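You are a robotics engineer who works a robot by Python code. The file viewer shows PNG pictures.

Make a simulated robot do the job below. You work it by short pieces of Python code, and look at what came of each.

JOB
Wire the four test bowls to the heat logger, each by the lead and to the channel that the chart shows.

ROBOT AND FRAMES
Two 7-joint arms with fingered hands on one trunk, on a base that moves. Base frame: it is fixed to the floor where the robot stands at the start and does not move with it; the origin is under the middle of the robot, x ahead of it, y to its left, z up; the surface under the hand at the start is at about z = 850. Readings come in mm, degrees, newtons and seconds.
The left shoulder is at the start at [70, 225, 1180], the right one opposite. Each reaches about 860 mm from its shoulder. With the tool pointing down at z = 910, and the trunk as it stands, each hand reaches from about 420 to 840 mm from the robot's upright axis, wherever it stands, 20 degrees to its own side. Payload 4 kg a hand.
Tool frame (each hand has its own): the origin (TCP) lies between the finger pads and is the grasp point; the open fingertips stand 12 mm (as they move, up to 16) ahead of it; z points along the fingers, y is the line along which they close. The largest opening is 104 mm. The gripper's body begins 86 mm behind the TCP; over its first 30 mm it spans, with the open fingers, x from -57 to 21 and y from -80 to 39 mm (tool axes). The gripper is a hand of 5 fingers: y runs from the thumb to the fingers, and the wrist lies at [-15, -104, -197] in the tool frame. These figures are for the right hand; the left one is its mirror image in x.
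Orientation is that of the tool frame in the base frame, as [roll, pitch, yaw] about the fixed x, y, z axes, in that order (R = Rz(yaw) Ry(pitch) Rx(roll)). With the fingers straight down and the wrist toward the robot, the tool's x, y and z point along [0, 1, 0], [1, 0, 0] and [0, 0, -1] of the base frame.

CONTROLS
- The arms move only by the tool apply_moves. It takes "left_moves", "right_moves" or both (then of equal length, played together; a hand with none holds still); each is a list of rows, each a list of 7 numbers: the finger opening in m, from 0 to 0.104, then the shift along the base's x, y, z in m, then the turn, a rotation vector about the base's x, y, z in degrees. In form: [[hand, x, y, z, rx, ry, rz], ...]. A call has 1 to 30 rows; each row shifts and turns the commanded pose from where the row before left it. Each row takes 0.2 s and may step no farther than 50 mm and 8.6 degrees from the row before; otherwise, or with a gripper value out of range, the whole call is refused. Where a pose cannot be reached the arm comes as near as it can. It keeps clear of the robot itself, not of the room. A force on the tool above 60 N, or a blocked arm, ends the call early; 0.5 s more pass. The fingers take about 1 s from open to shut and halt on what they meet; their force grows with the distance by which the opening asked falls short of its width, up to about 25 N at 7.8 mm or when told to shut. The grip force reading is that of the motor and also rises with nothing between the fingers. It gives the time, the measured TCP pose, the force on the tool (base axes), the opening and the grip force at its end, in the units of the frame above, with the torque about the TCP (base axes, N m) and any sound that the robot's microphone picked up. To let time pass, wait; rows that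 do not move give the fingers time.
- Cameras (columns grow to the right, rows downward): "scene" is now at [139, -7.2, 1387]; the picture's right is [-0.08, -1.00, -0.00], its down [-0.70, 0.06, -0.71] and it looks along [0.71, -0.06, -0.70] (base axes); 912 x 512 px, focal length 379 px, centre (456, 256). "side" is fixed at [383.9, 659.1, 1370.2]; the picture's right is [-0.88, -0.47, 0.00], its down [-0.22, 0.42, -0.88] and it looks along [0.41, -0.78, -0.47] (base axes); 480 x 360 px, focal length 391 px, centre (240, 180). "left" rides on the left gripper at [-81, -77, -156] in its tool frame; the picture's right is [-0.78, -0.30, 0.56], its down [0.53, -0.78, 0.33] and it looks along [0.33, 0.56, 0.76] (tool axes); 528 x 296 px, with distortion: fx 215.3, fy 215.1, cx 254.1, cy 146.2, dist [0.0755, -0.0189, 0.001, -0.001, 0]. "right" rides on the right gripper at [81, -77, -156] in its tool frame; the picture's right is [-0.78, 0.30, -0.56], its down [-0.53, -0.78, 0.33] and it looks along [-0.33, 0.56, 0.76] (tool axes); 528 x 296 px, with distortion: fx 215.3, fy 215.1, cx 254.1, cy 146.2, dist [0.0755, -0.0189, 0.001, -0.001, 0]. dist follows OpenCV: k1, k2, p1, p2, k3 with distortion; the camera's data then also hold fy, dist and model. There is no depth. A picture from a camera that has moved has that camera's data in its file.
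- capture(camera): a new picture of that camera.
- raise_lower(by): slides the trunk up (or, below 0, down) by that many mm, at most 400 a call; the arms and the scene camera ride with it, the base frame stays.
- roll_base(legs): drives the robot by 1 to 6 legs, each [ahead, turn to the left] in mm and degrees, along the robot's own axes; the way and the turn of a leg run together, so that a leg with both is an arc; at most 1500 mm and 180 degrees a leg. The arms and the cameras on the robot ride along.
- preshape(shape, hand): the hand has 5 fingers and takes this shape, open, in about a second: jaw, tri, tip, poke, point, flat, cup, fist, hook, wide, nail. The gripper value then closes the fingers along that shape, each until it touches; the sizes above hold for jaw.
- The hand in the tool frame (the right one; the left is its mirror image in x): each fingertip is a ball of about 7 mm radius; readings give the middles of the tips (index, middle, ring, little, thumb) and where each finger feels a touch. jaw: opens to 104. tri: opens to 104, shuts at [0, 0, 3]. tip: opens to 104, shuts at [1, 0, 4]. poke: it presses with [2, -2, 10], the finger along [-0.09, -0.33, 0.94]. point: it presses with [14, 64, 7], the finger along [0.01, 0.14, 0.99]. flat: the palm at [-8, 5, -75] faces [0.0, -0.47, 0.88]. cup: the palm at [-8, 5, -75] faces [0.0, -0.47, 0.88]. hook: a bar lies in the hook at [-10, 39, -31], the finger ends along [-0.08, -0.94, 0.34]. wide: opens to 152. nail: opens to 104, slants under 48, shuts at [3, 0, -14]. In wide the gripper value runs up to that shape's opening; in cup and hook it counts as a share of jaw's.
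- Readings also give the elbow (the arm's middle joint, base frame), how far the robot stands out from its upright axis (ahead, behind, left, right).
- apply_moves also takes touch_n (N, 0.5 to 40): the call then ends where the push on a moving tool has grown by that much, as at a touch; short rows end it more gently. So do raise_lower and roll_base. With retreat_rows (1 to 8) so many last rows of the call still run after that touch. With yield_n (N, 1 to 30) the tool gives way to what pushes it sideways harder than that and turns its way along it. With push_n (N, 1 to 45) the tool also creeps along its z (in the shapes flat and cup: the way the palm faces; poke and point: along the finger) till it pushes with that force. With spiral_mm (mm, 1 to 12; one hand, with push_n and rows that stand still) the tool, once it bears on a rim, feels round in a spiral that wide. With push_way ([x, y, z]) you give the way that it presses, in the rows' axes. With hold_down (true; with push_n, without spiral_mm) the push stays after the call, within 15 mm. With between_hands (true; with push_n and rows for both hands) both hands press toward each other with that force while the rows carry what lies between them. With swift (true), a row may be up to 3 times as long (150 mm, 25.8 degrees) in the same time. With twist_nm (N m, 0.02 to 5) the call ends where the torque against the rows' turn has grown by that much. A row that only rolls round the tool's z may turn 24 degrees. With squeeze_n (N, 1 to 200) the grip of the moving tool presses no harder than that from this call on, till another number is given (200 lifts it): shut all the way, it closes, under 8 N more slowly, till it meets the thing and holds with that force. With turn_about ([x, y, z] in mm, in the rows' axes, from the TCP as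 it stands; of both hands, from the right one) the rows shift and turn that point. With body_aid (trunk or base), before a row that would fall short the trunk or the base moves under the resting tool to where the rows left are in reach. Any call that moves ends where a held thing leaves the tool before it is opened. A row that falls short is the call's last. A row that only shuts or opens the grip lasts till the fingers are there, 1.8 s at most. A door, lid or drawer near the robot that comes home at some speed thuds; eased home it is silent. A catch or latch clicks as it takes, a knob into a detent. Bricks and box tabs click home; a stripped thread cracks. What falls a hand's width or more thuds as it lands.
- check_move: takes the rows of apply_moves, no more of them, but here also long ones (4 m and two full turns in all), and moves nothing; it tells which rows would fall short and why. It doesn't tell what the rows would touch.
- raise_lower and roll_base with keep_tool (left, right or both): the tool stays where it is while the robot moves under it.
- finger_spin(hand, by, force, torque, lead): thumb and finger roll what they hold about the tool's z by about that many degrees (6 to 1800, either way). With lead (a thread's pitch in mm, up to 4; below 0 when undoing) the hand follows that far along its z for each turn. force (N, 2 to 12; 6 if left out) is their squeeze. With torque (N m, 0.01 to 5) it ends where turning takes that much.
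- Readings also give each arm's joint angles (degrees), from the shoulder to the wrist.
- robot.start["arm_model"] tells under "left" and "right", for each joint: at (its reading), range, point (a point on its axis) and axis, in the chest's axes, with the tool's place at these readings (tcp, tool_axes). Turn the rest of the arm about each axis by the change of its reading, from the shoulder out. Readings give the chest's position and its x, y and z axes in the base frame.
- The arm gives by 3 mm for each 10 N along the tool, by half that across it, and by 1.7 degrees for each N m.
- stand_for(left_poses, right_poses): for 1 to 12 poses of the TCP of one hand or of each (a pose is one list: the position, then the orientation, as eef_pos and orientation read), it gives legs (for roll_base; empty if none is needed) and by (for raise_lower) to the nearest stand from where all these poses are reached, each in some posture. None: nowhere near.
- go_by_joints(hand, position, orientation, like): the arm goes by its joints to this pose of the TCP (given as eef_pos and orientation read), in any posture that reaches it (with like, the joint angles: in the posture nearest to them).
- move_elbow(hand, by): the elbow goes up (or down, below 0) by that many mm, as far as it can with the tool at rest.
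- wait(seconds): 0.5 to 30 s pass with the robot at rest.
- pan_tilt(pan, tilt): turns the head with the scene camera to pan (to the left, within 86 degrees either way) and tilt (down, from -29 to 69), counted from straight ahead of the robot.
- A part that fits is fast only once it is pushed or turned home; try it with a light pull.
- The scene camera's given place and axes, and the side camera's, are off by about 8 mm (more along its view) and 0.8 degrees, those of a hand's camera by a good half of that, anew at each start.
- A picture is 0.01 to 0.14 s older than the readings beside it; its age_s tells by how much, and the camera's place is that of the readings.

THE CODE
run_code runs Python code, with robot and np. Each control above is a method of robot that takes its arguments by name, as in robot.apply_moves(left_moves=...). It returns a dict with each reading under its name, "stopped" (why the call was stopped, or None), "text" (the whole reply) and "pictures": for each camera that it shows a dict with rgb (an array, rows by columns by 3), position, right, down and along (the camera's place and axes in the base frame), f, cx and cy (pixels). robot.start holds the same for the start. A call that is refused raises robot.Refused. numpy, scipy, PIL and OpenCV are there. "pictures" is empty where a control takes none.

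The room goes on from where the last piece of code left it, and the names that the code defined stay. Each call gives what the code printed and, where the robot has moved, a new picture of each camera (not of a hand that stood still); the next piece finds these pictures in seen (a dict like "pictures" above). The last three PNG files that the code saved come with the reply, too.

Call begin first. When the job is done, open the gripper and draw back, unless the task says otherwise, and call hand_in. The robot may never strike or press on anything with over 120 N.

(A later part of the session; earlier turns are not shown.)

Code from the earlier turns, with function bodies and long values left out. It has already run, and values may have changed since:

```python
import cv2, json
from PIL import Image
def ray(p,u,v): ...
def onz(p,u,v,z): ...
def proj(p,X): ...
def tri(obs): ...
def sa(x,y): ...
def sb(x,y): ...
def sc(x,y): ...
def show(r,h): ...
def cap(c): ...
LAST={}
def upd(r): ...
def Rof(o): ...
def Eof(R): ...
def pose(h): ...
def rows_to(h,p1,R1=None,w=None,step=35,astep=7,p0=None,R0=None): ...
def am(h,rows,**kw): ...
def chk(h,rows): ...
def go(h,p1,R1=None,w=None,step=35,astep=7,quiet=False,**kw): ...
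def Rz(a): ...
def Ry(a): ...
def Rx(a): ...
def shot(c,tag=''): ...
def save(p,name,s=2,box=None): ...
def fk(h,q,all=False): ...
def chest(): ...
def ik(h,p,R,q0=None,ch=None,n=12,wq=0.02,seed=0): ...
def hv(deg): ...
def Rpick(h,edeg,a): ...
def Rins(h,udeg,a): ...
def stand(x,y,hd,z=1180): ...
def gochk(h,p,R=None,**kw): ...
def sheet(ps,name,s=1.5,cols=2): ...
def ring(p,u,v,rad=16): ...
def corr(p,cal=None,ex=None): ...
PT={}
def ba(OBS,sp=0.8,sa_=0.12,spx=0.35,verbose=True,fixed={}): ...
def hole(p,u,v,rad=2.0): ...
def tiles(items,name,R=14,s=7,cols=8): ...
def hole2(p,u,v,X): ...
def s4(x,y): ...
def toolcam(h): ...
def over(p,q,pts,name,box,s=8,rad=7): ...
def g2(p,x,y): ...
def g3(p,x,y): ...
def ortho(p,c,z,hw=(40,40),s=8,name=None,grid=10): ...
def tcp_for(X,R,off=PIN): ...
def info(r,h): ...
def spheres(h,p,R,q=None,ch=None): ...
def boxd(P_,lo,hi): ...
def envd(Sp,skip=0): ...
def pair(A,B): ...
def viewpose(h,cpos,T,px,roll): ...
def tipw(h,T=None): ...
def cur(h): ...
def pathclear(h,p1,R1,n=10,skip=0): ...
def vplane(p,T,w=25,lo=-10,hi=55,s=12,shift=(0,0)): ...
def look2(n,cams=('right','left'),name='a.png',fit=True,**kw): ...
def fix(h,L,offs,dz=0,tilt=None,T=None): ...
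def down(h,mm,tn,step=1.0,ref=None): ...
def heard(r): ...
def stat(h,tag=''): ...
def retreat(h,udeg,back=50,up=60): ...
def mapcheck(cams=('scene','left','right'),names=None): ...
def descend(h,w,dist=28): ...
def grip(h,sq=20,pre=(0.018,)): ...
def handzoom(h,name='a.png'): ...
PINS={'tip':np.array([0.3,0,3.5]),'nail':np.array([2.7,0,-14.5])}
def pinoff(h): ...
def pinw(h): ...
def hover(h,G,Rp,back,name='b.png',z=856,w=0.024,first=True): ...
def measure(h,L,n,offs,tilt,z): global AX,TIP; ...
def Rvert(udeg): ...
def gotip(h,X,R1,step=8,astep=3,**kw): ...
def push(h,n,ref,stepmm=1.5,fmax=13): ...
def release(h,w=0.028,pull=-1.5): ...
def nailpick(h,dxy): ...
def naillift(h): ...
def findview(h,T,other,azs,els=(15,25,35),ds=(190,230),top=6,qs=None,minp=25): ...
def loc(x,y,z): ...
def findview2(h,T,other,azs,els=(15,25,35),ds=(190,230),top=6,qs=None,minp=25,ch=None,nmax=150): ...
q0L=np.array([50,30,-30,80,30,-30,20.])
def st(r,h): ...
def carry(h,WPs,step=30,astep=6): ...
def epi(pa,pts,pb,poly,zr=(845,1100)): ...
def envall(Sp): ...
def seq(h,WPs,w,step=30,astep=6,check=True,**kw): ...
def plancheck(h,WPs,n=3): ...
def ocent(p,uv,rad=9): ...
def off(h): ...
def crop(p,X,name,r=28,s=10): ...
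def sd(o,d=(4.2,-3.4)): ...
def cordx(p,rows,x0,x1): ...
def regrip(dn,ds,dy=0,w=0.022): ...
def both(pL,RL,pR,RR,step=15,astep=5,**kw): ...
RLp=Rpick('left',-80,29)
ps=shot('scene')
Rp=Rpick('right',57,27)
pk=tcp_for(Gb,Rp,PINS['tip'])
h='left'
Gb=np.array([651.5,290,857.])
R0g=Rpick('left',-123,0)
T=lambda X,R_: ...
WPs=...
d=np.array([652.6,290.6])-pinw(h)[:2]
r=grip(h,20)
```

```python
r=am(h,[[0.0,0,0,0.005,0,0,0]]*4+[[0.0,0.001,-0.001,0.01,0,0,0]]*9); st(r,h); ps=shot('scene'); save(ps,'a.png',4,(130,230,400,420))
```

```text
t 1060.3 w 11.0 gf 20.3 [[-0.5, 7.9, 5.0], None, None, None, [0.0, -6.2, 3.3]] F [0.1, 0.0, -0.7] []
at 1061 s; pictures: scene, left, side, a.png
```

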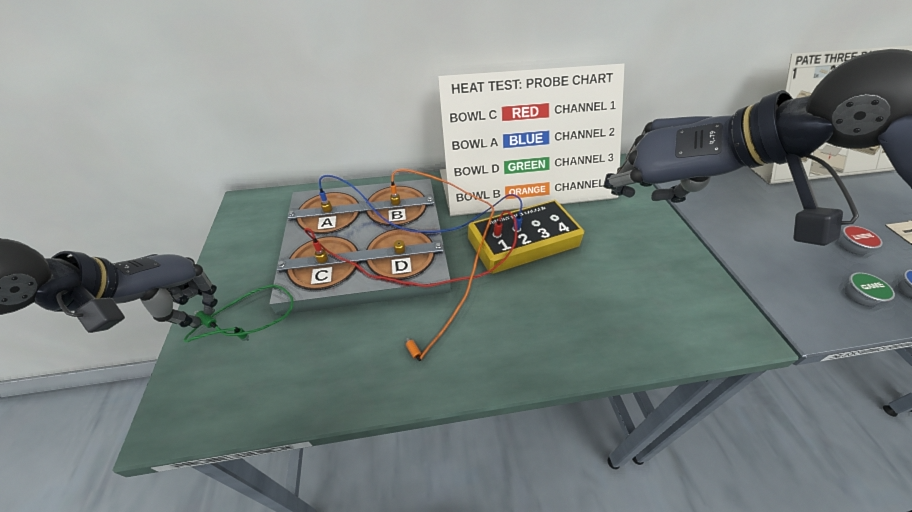

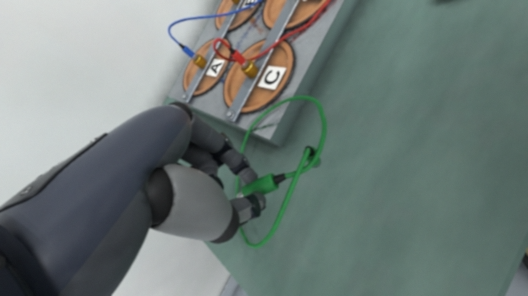

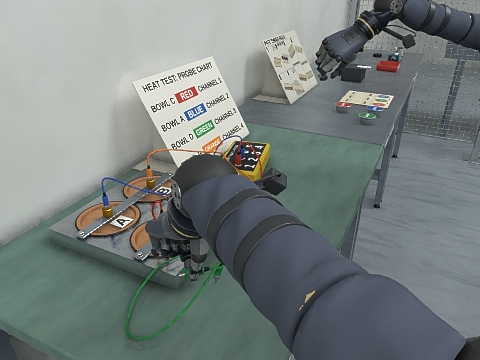

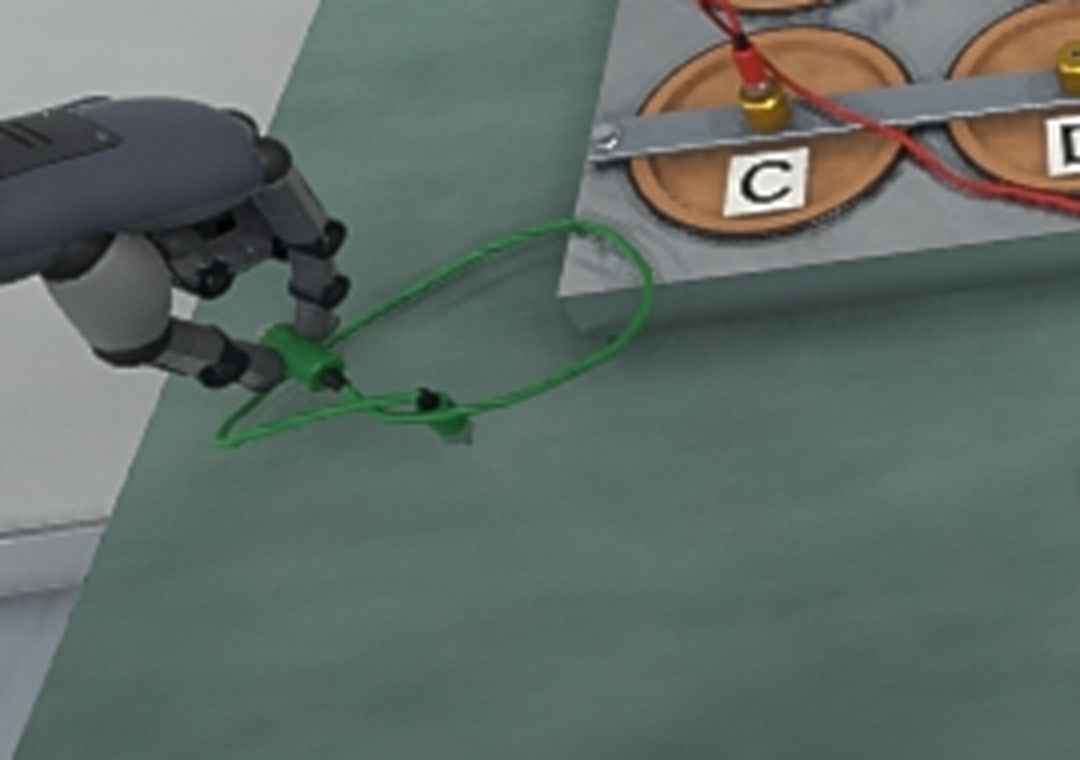

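```python
WPs=[([690,215,1040],Rins('left',50,45))]; plancheck(h,WPs)
r=seq(h,WPs,0.0,step=10,astep=4); st(r,h); upd(robot.wait(seconds=0.6)); ps=shot('scene'); save(ps,'a.png',4,(130,200,400,420)); pl=shot('left'); save(pl,'b.png',2.5)
```

```text
[ 690.  215. 1040.] margin 13 [ 68.  59. -76. 131.  24. -78.  18.] pair 414 {}
left at [ 692.1  213.3 1041.2] err 3.0 0.6 J [59.1, 56.6, -65.5, 130.5, 23.7, -80.7, 13.5]
t 1064.6 w 10.7 gf 19.9 [[-1.2, 7.8, 5.3], None, None, None, [0.3, -5.5, 2.8]] F [0.4, -0.3, 0.3] []
at 1066 s; pictures: scene, left, side, a.png, b.png
```

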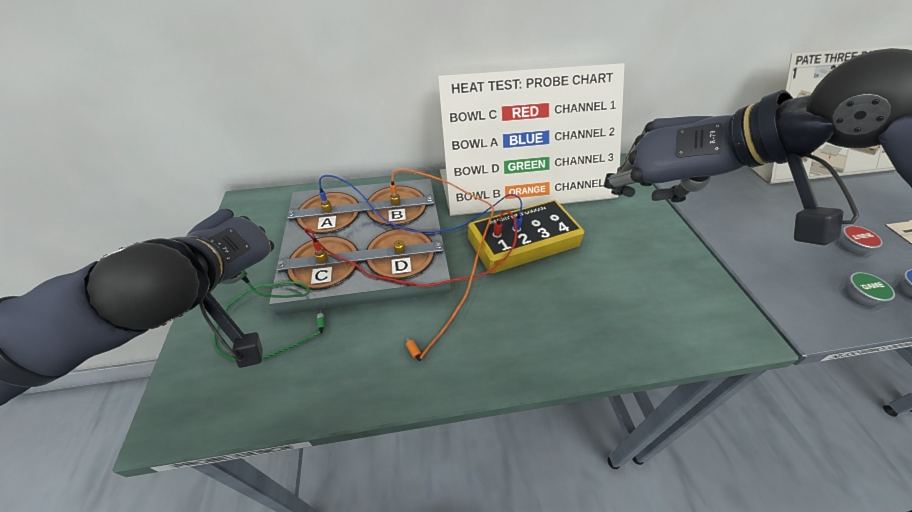

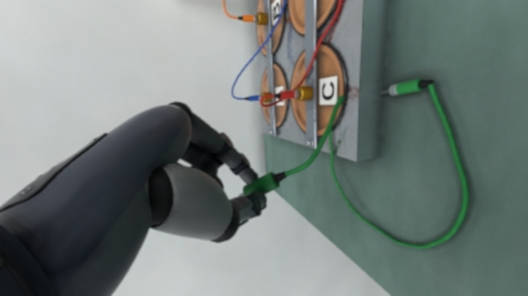

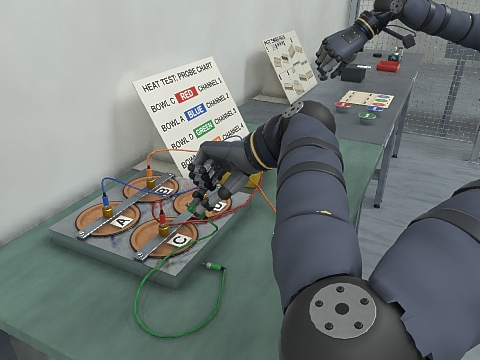

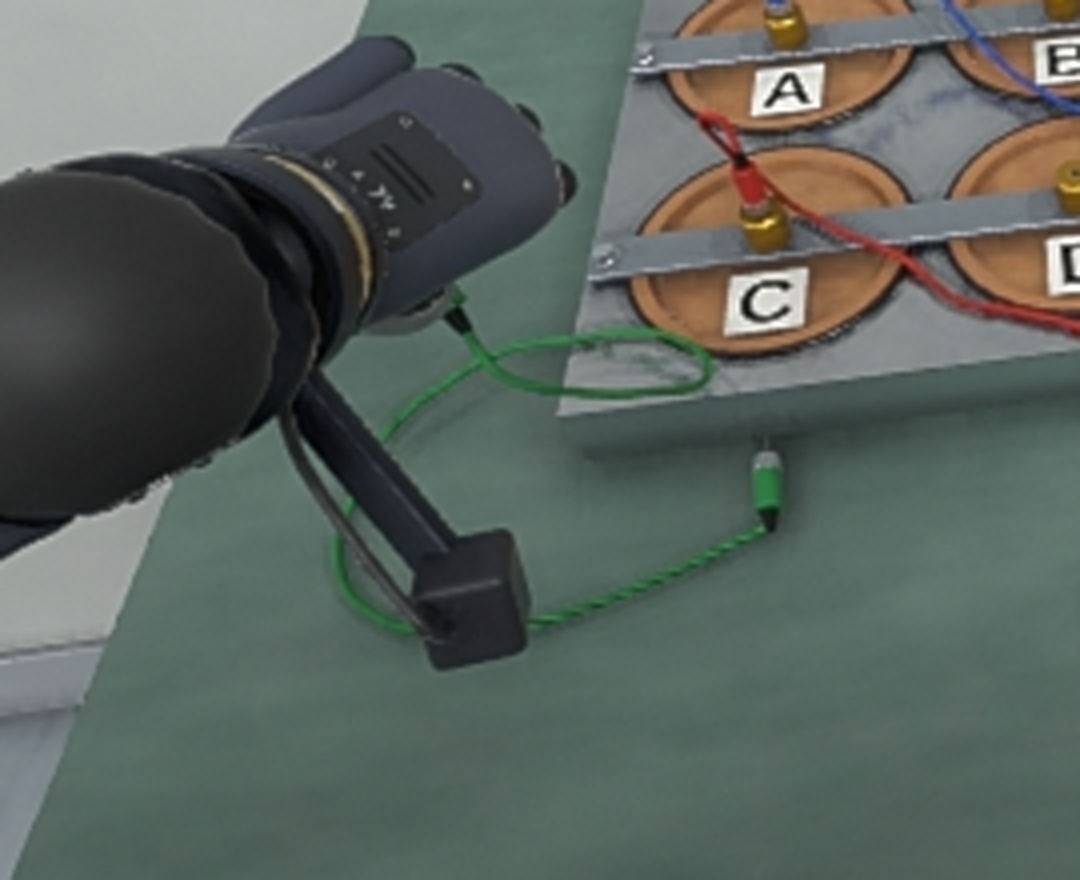

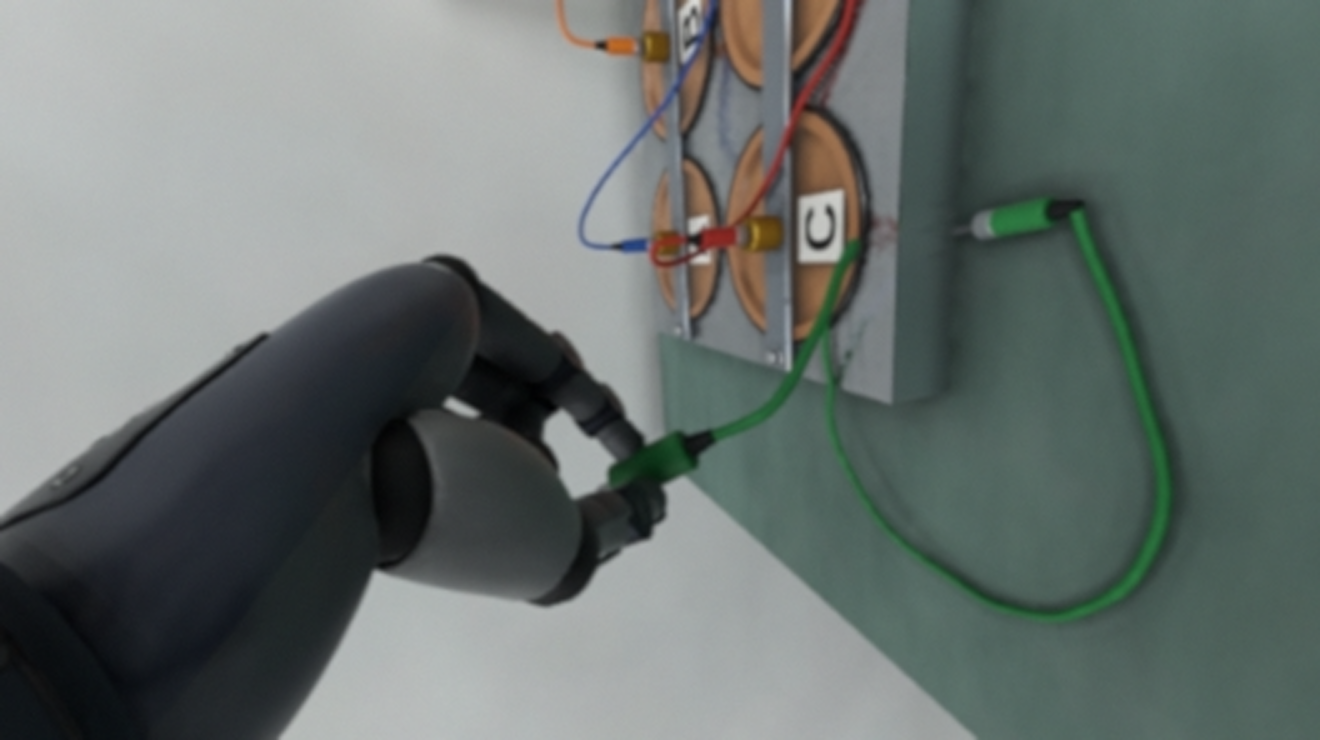

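```python
Rl=Rpick('left',-28,0)
WPs=[(T([680,130,1000],Rl),Rpick('left',-75,-10)),(T([640,85,910],Rl),Rl),(T([625,85,868],Rl),Rl)]; plancheck(h,WPs,n=2)
r=seq(h,WPs,0.0,step=12,astep=5); st(r,h)
if r is not None and not r['stopped']:
    r=am(h,[[0.0,0,0,-0.0015,0,0,0]]*11,touch_n=2.5); st(r,h); print(pinw(h)); handzoom(h,'b.png')
    r=am(h,[[0.015,0,0,0,0,0,0],[0.019,0,0,0,0,0,0],[0.024,0,0,0,0,0,0],[0.024,0,0,0,0,0,0]]); r=am(h,[[0.024,0,0,0.008,0,0,0]]*3+[[0.024,0,0,0.02,0,0,0]]*3); upd(robot.wait(seconds=0.5)); save(shot(h),'a.png',2.5)
```

```text
[ 680.  130. 1004.] margin 13 [  77.   37.  -82.  116.   43. -102.   83.] pair 253 {}
[640.  85. 914.] margin 12 [  89.   19. -113.  105.   65. -100.  152.] pair 240 {}
[625.  85. 872.] margin 14 [  82.   19. -113.  105.   59. -101.  154.] pair 255 {'table': 8}
left at [624.8  84.5 872.2] err 1.0 0.4 J [73.4, 21.1, -102.5, 104.5, 51.0, -108.8, 148.1]
t 1072.1 w 10.0 gf 20.1 [[-1.3, 8.0, 4.5], None, None, None, [0.5, -5.5, 4.4]] F [-0.1, -0.4, 0.1] []
STOP stopped in row 6 (left hand): the force on the tool changed by as much as was asked; the commanded pose now lies on the row's line, as far along as the tool got
t 1073.8 w 10.0 gf 20.0 [[-1.3, 8.8, 5.2], None, None, None, [0.2, -5.9, 5.0]] F [-0.2, 0.7, 0.9] []
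[626.45  83.88 861.9 ]
at 1078 s; pictures: scene, left, side, b.png, a.png
```

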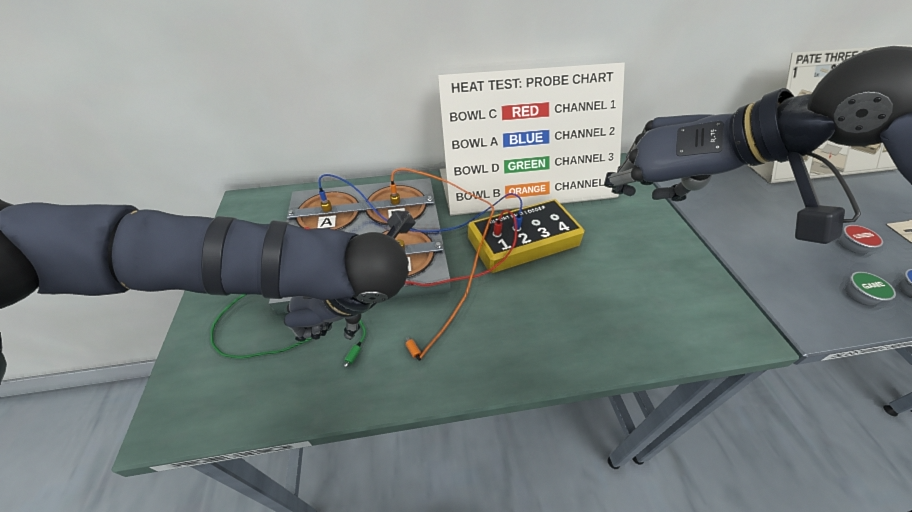

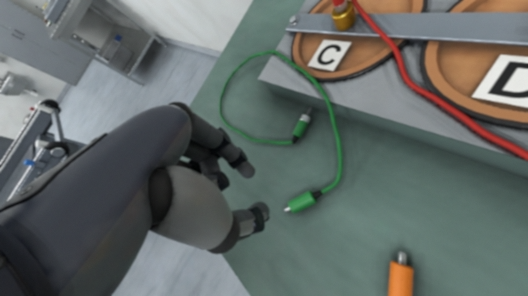

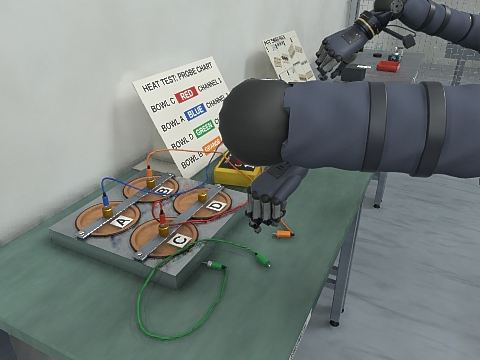

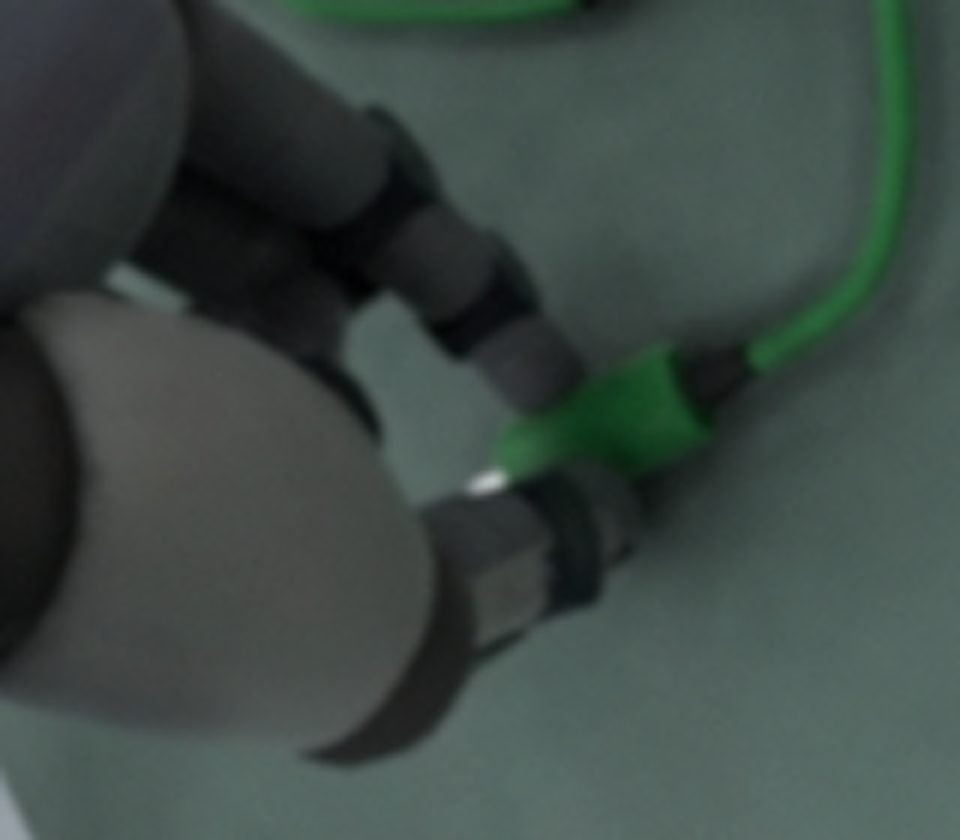

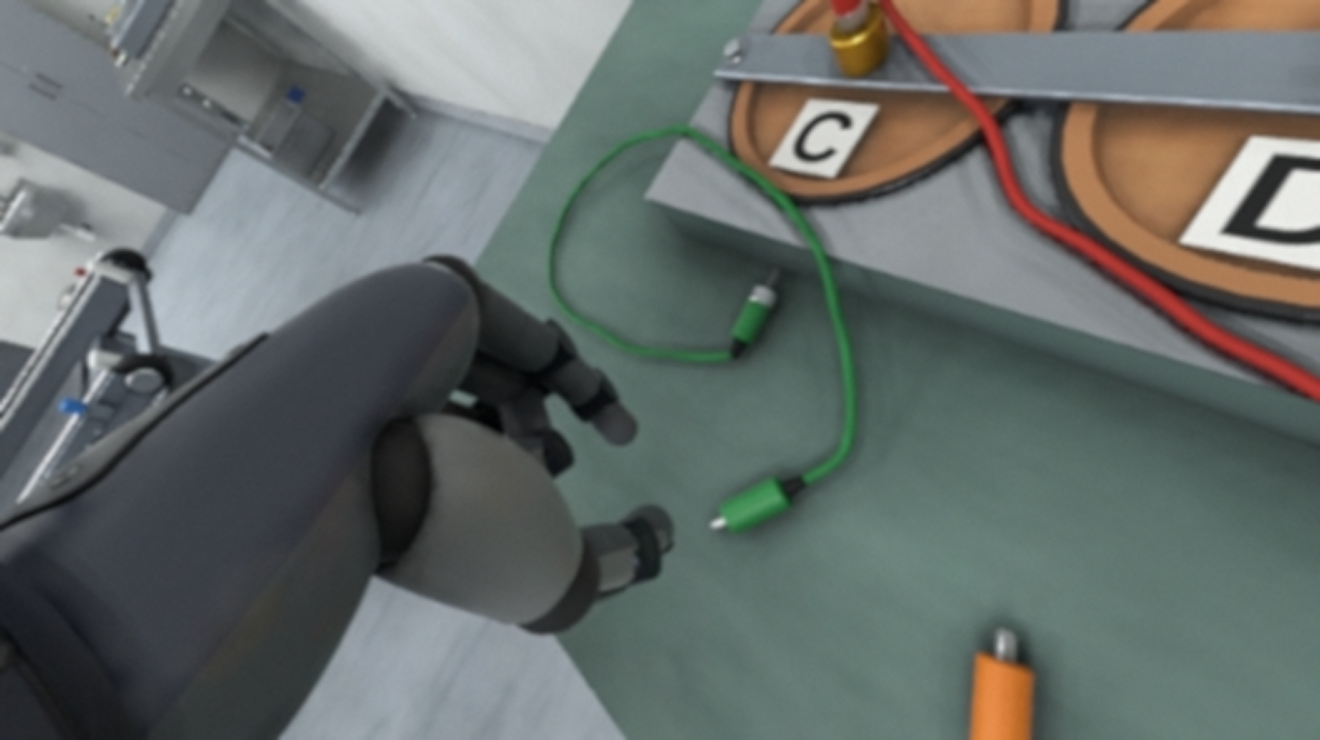

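```python
r=seq('left',[([640,130,1050],Rpick('left',-70,10)),([720,330,1120],Rpick('left',-100,30))],0.024,step=35)
upd(robot.wait(seconds=0.5)); ps=shot('scene'); ortho(ps,(670,40),857,(80,130),4,'a.png',grid=20)
Gob=np.array([637,-33,857.])
for a_ in(-20,0,20,30):
    R_=Rpick('right',25,a_); print('R start',a_,ik('right',Gob,R_)[:2])
for e_ in(170,200):
    for X in([680,-330,857],[700,-250,857]):
        R_=Rpick('right',e_,20); print('R end',e_,X,ik('right',X,R_)[0])
```

```text
left at [ 720.5  330.8 1119.3] err 1.2 0.3 J [105.8, 74.5, -102.3, 88.1, 121.7, -54.3, 4.4]
R start -20 [(np.float64(0.0), 11, array([  82.,  -10., -117.,   64.,  -97.,  104.,  -45.]), array([ 551., -180., 1184.])), (np.float64(0.0), 8, array([  79.,   -8., -112.,   64.,   78., -107.,  134.]), array([ 550., -187., 1169.]))]
R start 0 [(np.float64(0.0), 18, array([  84.,   -3., -117.,   85., -108.,   97.,  -22.]), array([ 560., -220., 1198.])), (np.float64(0.0), 6, array([  72.,    2., -102.,   85.,   56., -109.,  152.]), array([ 547., -243., 1135.]))]
R start 20 [(np.float64(0.0), 11, array([  74.,    5., -111.,   98., -135.,  104.,   -7.]), array([ 550., -263., 1143.])), (np.float64(0.0), 10, array([  12.,  -11.,  -43.,   98.,  -43., -105.,  101.]), array([ 313., -178.,  928.]))]
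R start 30 [(np.float64(0.0), 15, array([  7.,  -8., -45., 102., -46., -97., 109.]), array([ 286., -195.,  919.])), (np.float64(0.0), 15, array([  6.,  -8., -44., 102., 133.,  96., -72.]), array([ 284., -193.,  919.]))]
R end 170 [680, -330, 857] (np.float64(0.0), 38, array([ 66.,  48., -86.,  58., -54.,  77., 106.]), array([ 453., -485., 1145.]))
R end 170 [700, -250, 857] (np.float64(0.0), 43, array([ 67.,  40., -86.,  59., -56.,  72., 113.]), array([ 481., -451., 1138.]))
R end 200 [680, -330, 857] (np.float64(0.0), 21, array([ 73.,  35., -97.,  43., -54.,  94.,  80.]), array([ 505., -425., 1153.]))
R end 200 [700, -250, 857] (np.float64(0.0), 23, array([ 73.,  25., -96.,  39., -55.,  92.,  86.]), array([ 527., -378., 1146.]))
at 1083 s; pictures: scene, left, side, a.png
```

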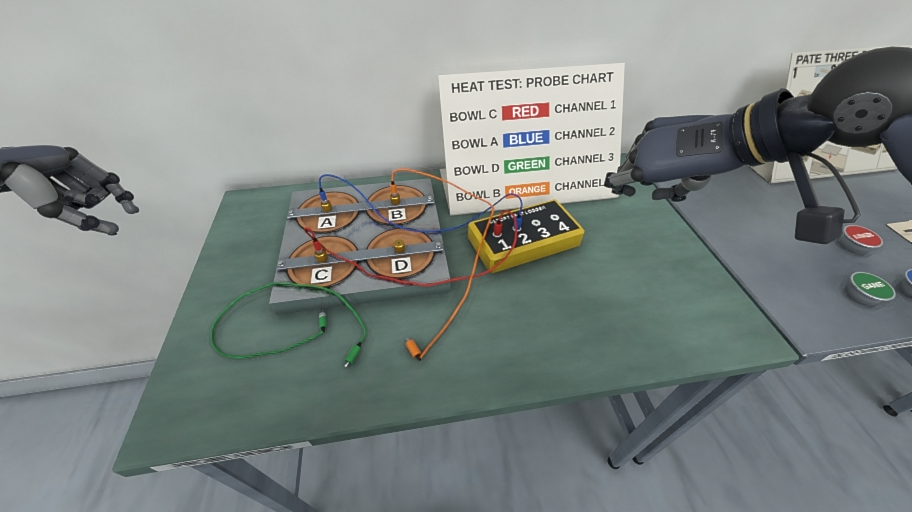

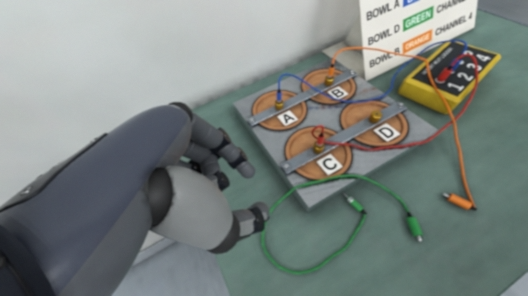

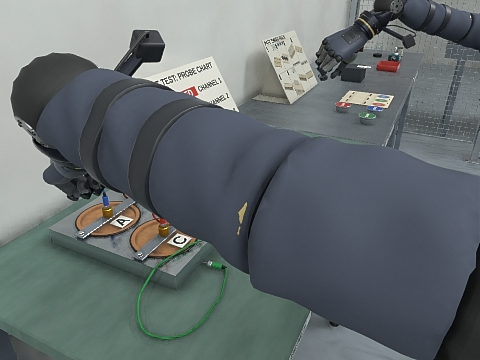

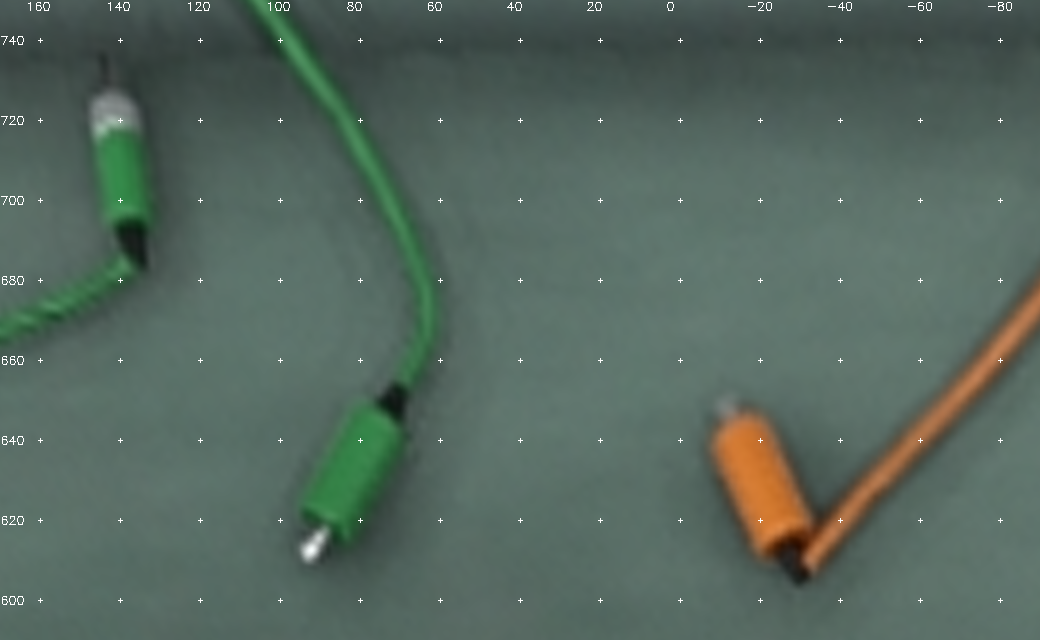

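```python
Gb=np.array([632,81.5,857.]); Rp=Rpick('right',152,30); pk=tcp_for(Gb,Rp,PINS['tip'])
qR=np.array([48,11,-72,86,70,-70,10.])
for b in [(215,-35,0),(240,-35,0),(240,-40,-10)]:
    ch_=stand(*b,1240); sp=ik('right',pk,Rp,qR,ch=ch_)[0]; print(b,sp)
    for u_ in (25,35):
        Ri=Rins('right',u_,30); s2=ik('right',PT['ch3']+[0,0,17],Ri,np.array([55,45,-70,70,60,-30,-70.]),ch=ch_)[0]; print('  ',u_,s2,ik('right',PT['ch3']+[0,0,17],Ri,ch=ch_)[0][:3])
    Ri=Rins('right',30,30); s2=ik('right',PT['ch3']+[0,0,30],Ri,ch=ch_)[0]; oth=spheres('right',PT['ch3']+[0,0,30],Ri,s2[2],ch_)
    V3=findview2('left',PT['ch3']+[0,0,10],oth,azs=(135,145),els=(15,22,28),ds=(220,260),top=5,qs=q0L,ch=ch_,minp=22)
```

```text
(215, -35, 0) (np.float64(0.0), 39, array([ 48.,  16., -71.,  86.,  78., -54.,   2.]), array([ 528., -333., 1028.]))
   25 (np.float64(0.0), 19, array([  41.,   45.,  -42.,   65.,  123.,  -59., -153.]), array([ 455., -486., 1069.])) (np.float64(0.0), 63, array([ 55.,  52., -69.,  65., -34.,  51.,  17.]))
   35 (np.float64(0.0), 11, array([  47.,   40.,  -40.,   52.,  121.,  -75., -161.]), array([ 485., -462., 1072.])) (np.float64(0.0), 50, array([ 64.,  47., -82.,  52., -25.,  65.,   7.]))
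0 (135, 15, 220, (470, 70), 20) [ 855. -221. 1064.] [ 95. -67.  72.] 22 [ 39.  -1. -53.  79. -50.  -7.   9.] (45, 'plugs12') 68
1 (135, 22, 220, (450, 150), 0) [ 866. -254. 1052.] [121. -57.  38.] 25 [ 56.   2. -70.  71. -22.  -4.  17.] (45, 'plugs12') 54
2 (135, 22, 220, (400, 60), 20) [ 884. -227. 1045.] [140. -70.  37.] 23 [ 56.   0. -70.  75. -14. -27.  -5.] (46, 'plugs12') 53
3 (135, 22, 220, (470, 70), 20) [ 869. -234. 1071.] [113. -69.  56.] 26 [ 55.   3. -70.  77. -35. -19.  15.] (46, 'plugs12') 69
4 (135, 22, 220, (470, 70), 40) [ 837. -271. 1079.] [ 72. -87.  89.] 25 [ 60.   2. -78.  78. -30. -16.  -0.] (45, 'plugs12') 45
385 candidates
(240, -35, 0) (np.float64(0.0), 41, array([ 46.,  18., -71.,  92.,  75., -54.,   6.]), array([ 544., -342., 1021.]))
   25 (np.float64(0.0), 21, array([  35.,   48.,  -36.,   72.,  121.,  -58., -151.]), array([ 455., -497., 1060.])) (np.float64(0.0), 67, array([ 52.,  56., -69.,  72., -33.,  48.,  17.]))
   35 (np.float64(0.0), 12, array([  44.,   46.,  -45.,   61.,  127.,  -70., -160.]), array([ 485., -488., 1077.])) (np.float64(0.0), 53, array([ 58.,  52., -74.,  61., -30.,  62.,  10.]))
0 (135, 15, 220, (470, 70), 20) [ 855. -221. 1064.] [ 95. -67.  72.] 24 [ 37.   1. -56.  85. -47. -11.   6.] (45, 'plugs12') 68
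1 (135, 22, 220, (450, 150), 0) [ 866. -254. 1052.] [121. -57.  38.] 26 [ 53.   3. -69.  77. -11.  -8.   3.] (45, 'plugs12') 54
2 (135, 22, 220, (400, 60), 20) [ 884. -227. 1045.] [140. -70.  37.] 25 [ 54.   2. -71.  81. -15. -31.  -6.] (46, 'plugs12') 53
3 (135, 22, 220, (470, 70), 20) [ 869. -234. 1071.] [113. -69.  56.] 27 [ 53.   4. -72.  83. -32. -23.  12.] (46, 'plugs12') 69
4 (135, 22, 220, (470, 70), 40) [ 837. -271. 1079.] [ 72. -87.  89.] 26 [ 57.   3. -77.  84. -26. -19.  -7.] (45, 'plugs12') 45
385 candidates
(240, -40, -10) (np.float64(0.0), 28, array([ 50.,   5., -78.,  81.,  80., -54.,  -0.]), array([ 521., -329., 1033.]))
   25 (np.float64(0.0), 18, array([  50.,   36.,  -54.,   62.,  125.,  -58., -154.]), array([ 456., -490., 1073.])) (np.float64(0.0), 60, array([ 60.,  39., -74.,  62., -38.,  52.,  19.]))
   35 (np.float64(0.0), 11, array([  52.,   28.,  -44.,   48.,  116.,  -77., -161.]), array([ 485., -456., 1067.])) (np.float64(0.0), 46, array([ 64.,  34., -77.,  48., -34.,  67.,  11.]))
0 (135, 15, 220, (470, 70), 20) [ 855. -221. 1064.] [ 95. -67.  72.] 36 [ 34.  13. -52.  95. -45. -17.   6.] (45, 'plugs12') 68
1 (135, 22, 220, (450, 150), 0) [ 866. -254. 1052.] [121. -57.  38.] 39 [ 48.  16. -62.  89. -11. -13.   2.] (45, 'plugs12') 54
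2 (135, 22, 220, (400, 60), 20) [ 884. -227. 1045.] [140. -70.  37.] 35 [ 46.  12. -60.  92. -14. -36. -13.] (46, 'plugs12') 53
3 (135, 22, 220, (470, 70), 20) [ 869. -234. 1071.] [113. -69.  56.] 38 [ 45.  15. -61.  94. -27. -26.   0.] (46, 'plugs12') 69
4 (135, 22, 220, (470, 70), 40) [ 837. -271. 1079.] [ 72. -87.  89.] 38 [ 51.  15. -69.  95. -21. -24. -17.] (45, 'plugs12') 45
385 candidates
at 1083 s; pictures: none, as the robot has not moved
```

```python
r=upd(robot.roll_base(legs=[[55,0]])); bx,by,bh=r['robot x, y, heading']; print(r['stopped'],bx,by,bh)
upd(robot.preshape(shape='tip',hand='right')); am('right',[[0.024,0,0,0,0,0,0]]*4)
r=seq('right',[([640,-520,1130],Rins('right',0,60))],0.024,step=35)
Ri=Rins('right',25,30); s2=ik('right',PT['ch3']+[0,0,30],Ri,np.array([41,45,-42,65,123,-59,-153.]))[0]; oth=spheres('right',PT['ch3']+[0,0,30],Ri,s2[2])
V3=findview2('left',PT['ch3']+[0,0,10],oth,azs=(130,138),els=(18,24),ds=(220,),top=5,qs=q0L,minp=22)
pV,RV,qV=V3[0]; pS=pV+[0,380,120]
WPs=[(pS,RV),(pV+[0,120,50],RV),(pV,RV)]; plancheck('left',WPs)
```

```text
None 216.0 -30.7 0.4
right at [ 638.9 -520.5 1129.5] err 1.3 0.4 J [62.8, 102.7, -57.1, 95.8, 137.8, -73.4, -108.8]
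0 (130, 18, 220, (470, 70), 20) [ 868. -226. 1067.] [102. -68.  61.] 24 [ 48.   1. -61.  75. -50.  -5.  21.] (47, 'plugs12') 68
1 (138, 18, 220, (470, 70), 20) [ 857. -227. 1067.] [102. -68.  69.] 23 [ 47.   0. -65.  79. -47. -19.  16.] (51, 'plugs12') 63
2 (138, 24, 220, (450, 150), 0) [ 868. -258. 1053.] [125. -57.  37.] 23 [ 58.  -0. -71.  70. -16.  -9.  11.] (47, 'plugs12') 52
3 (138, 24, 220, (400, 60), 20) [ 883. -230. 1047.] [145. -70.  34.] 20 [ 57.  -3. -70.  74. -12. -32.  -7.] (48, 'plugs12') 48
4 (138, 24, 220, (470, 70), 0) [ 891. -200. 1050.] [123. -51.  58.] 23 [ 50.   0. -64.  76. -31. -28.  22.] (45, 'plugs12') 85
57 candidates
[ 868.  154. 1187.] margin 35 [ 68.  61. -71.  99.  16.  19.  -5.] pair 468 {}
[ 868. -106. 1117.] margin 43 [ 52.  22. -62.  93. -10.  -6.  -6.] pair 369 {}
[ 868. -226. 1067.] margin 28 [ 57.   5. -76.  75. -68. -15.  53.] pair 269 {}
at 1089 s; pictures: scene, right, left, side
```

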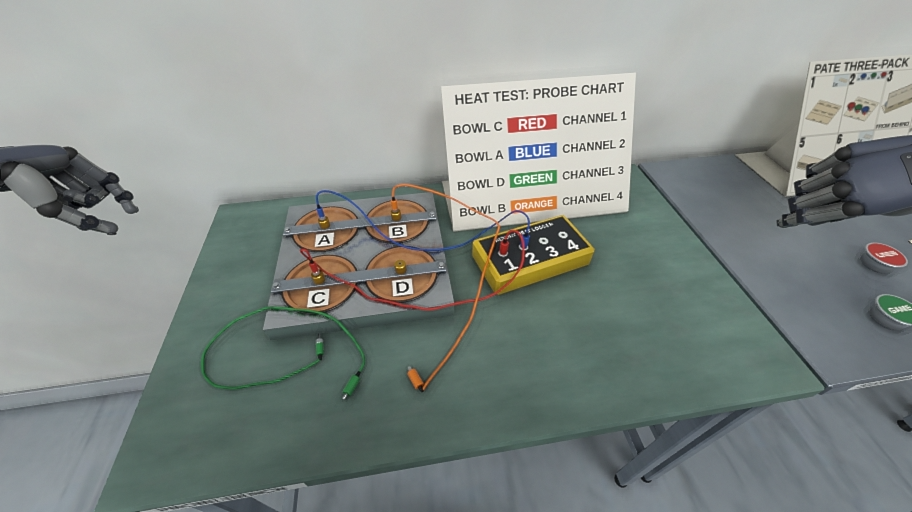

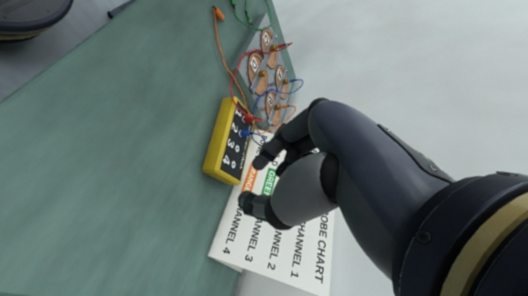

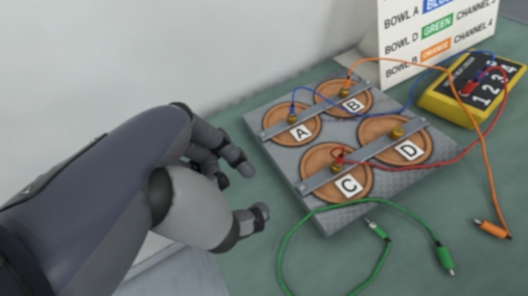

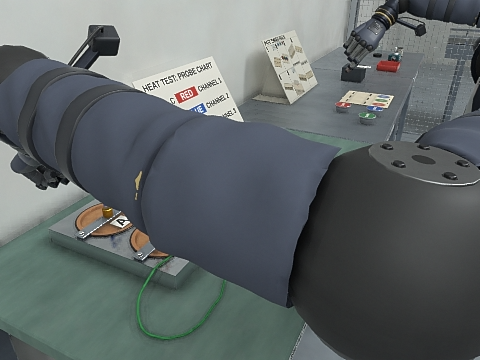

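```python
pV,RV,qV=V3[1]; pS=pV+[0,400,130]
r=seq('left',[(pS,RV),(pV+[0,120,50],RV),(pV,RV)],0.02,step=35); print(LAST['left_elbow'])
L=look2('ch3',cams=('left',),fit=True,hi=55,name='c.png')
r=seq('left',[(pV+[0,120,50],RV),(pS,RV)],0.02,step=35)
h='right'; WPs=[(pk+[20,-200,170],Rins('right',-20,95)),(pk+[10,-6,80],Rp)]; plancheck(h,WPs); r=seq(h,WPs,0.024,step=35)
if r is not None and not r['stopped']: hover(h,Gb,Rp,hv(152),z=857,first=False)
```

```text
left at [ 856.8 -230.5 1069.3] err 4.1 0.1 J [40.7, -3.9, -55.8, 78.8, -35.9, -14.4, -4.6]
[507.6, 157.9, 997.2]
left shift px [-4.55  0.86] right [-0.66 -0.75 -0.  ]
left at [ 858.6  173.6 1196.8] err 1.5 0.4 J [54.3, 62.3, -54.0, 106.4, -0.1, 7.1, 6.9]
[ 654. -119. 1030.] margin 21 [ 71.  51. -70. 119.  90. -63.  -4.] pair 237 {}
[644.  75. 940.] margin 31 [ 57.  20. -71.  94.  83. -58.  10.] pair 136 {}
right at [644.4  76.7 940.6] err 2.3 0.4 J [57.2, 19.4, -71.0, 93.3, 83.8, -57.8, 9.6]
right at [634.5  78.4 884.7] err 2.4 mm 0.5 deg F [0.3, -1.1, -0.7] w 21.4 J [51.8, 18.8, -73.0, 90.6, 80.7, -53.2, 5.3]
pinch [632.84  79.35 881.91] elbow [544.0, -341.3, 1049.1]
at 1108 s; pictures: scene, right, left, side, c.png, b.png
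```

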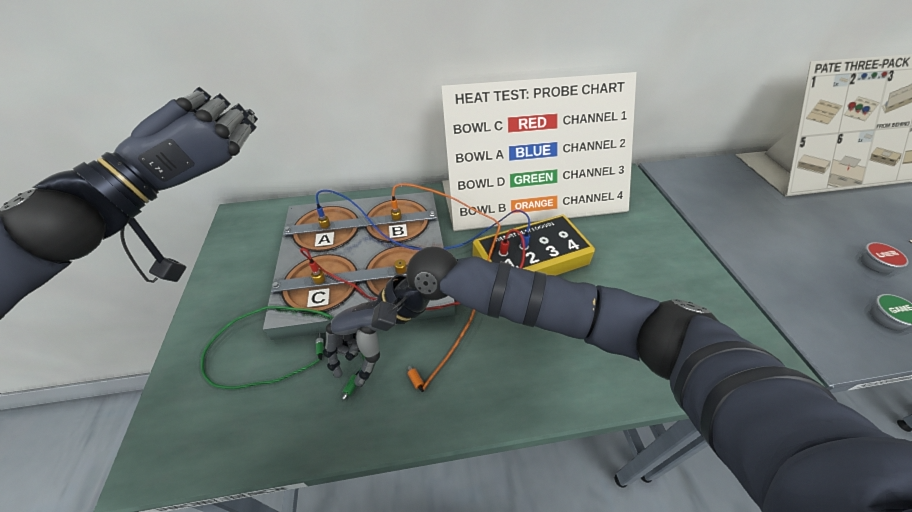

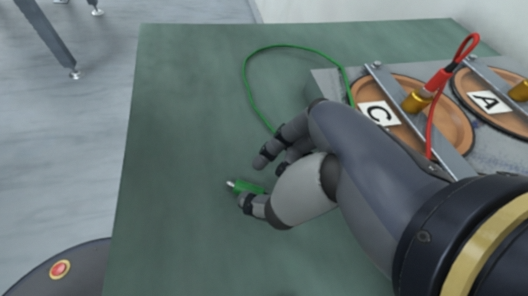

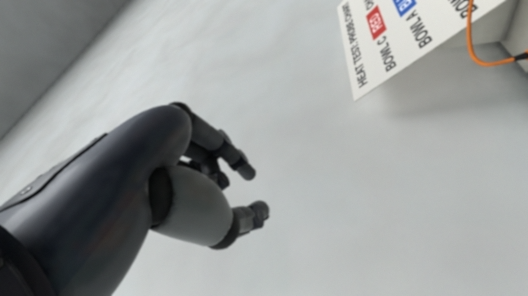

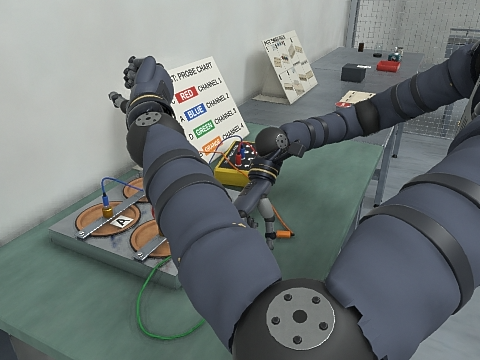

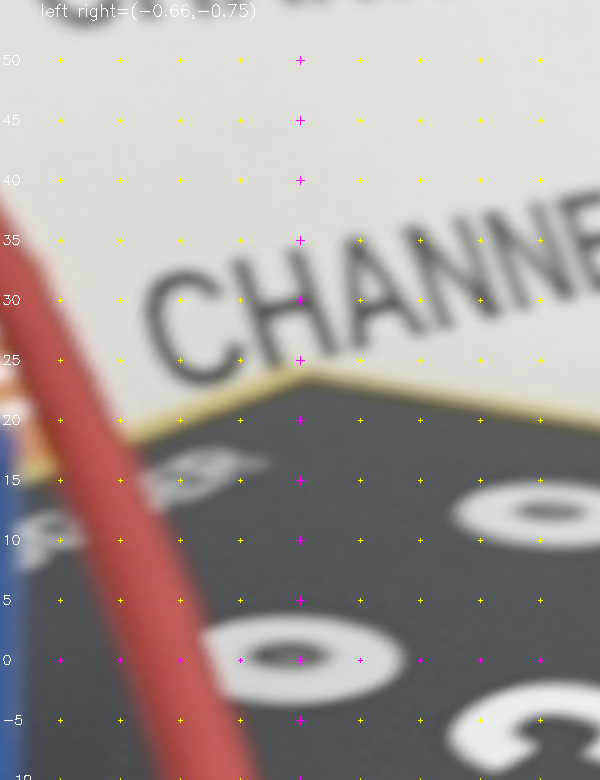

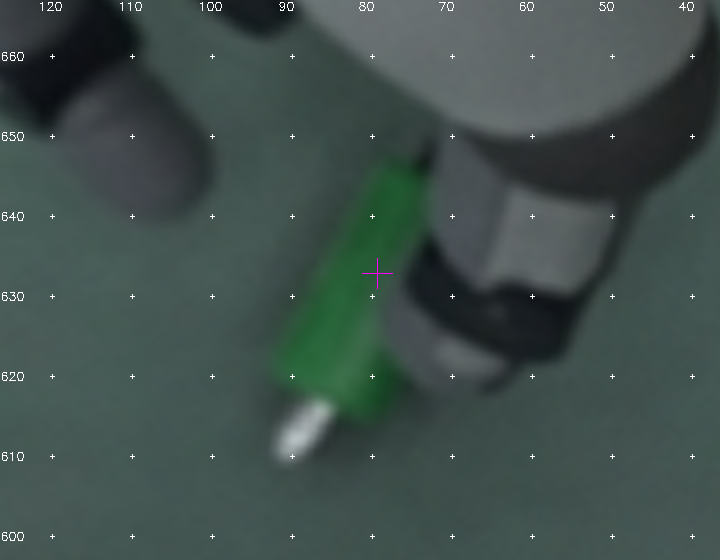

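```python
h='right'
upd(robot.wait(seconds=0.5))
G=np.array([630.5,79,857.]); p=shot(h); im=ortho(p,G,857,(35,45)); c=pinw(h); print(c)
cv2.drawMarker(im,(int((G[1]+45-c[1])*8),int((G[0]+35-c[0])*8)),(255,0,255),cv2.MARKER_CROSS,30,1); Image.fromarray(im).save('b.png')
s=shot('scene'); save(s,'a.png',2)
```

```text
[633.04  79.25 882.01]
at 1108 s; pictures: scene, side, b.png, a.png
```

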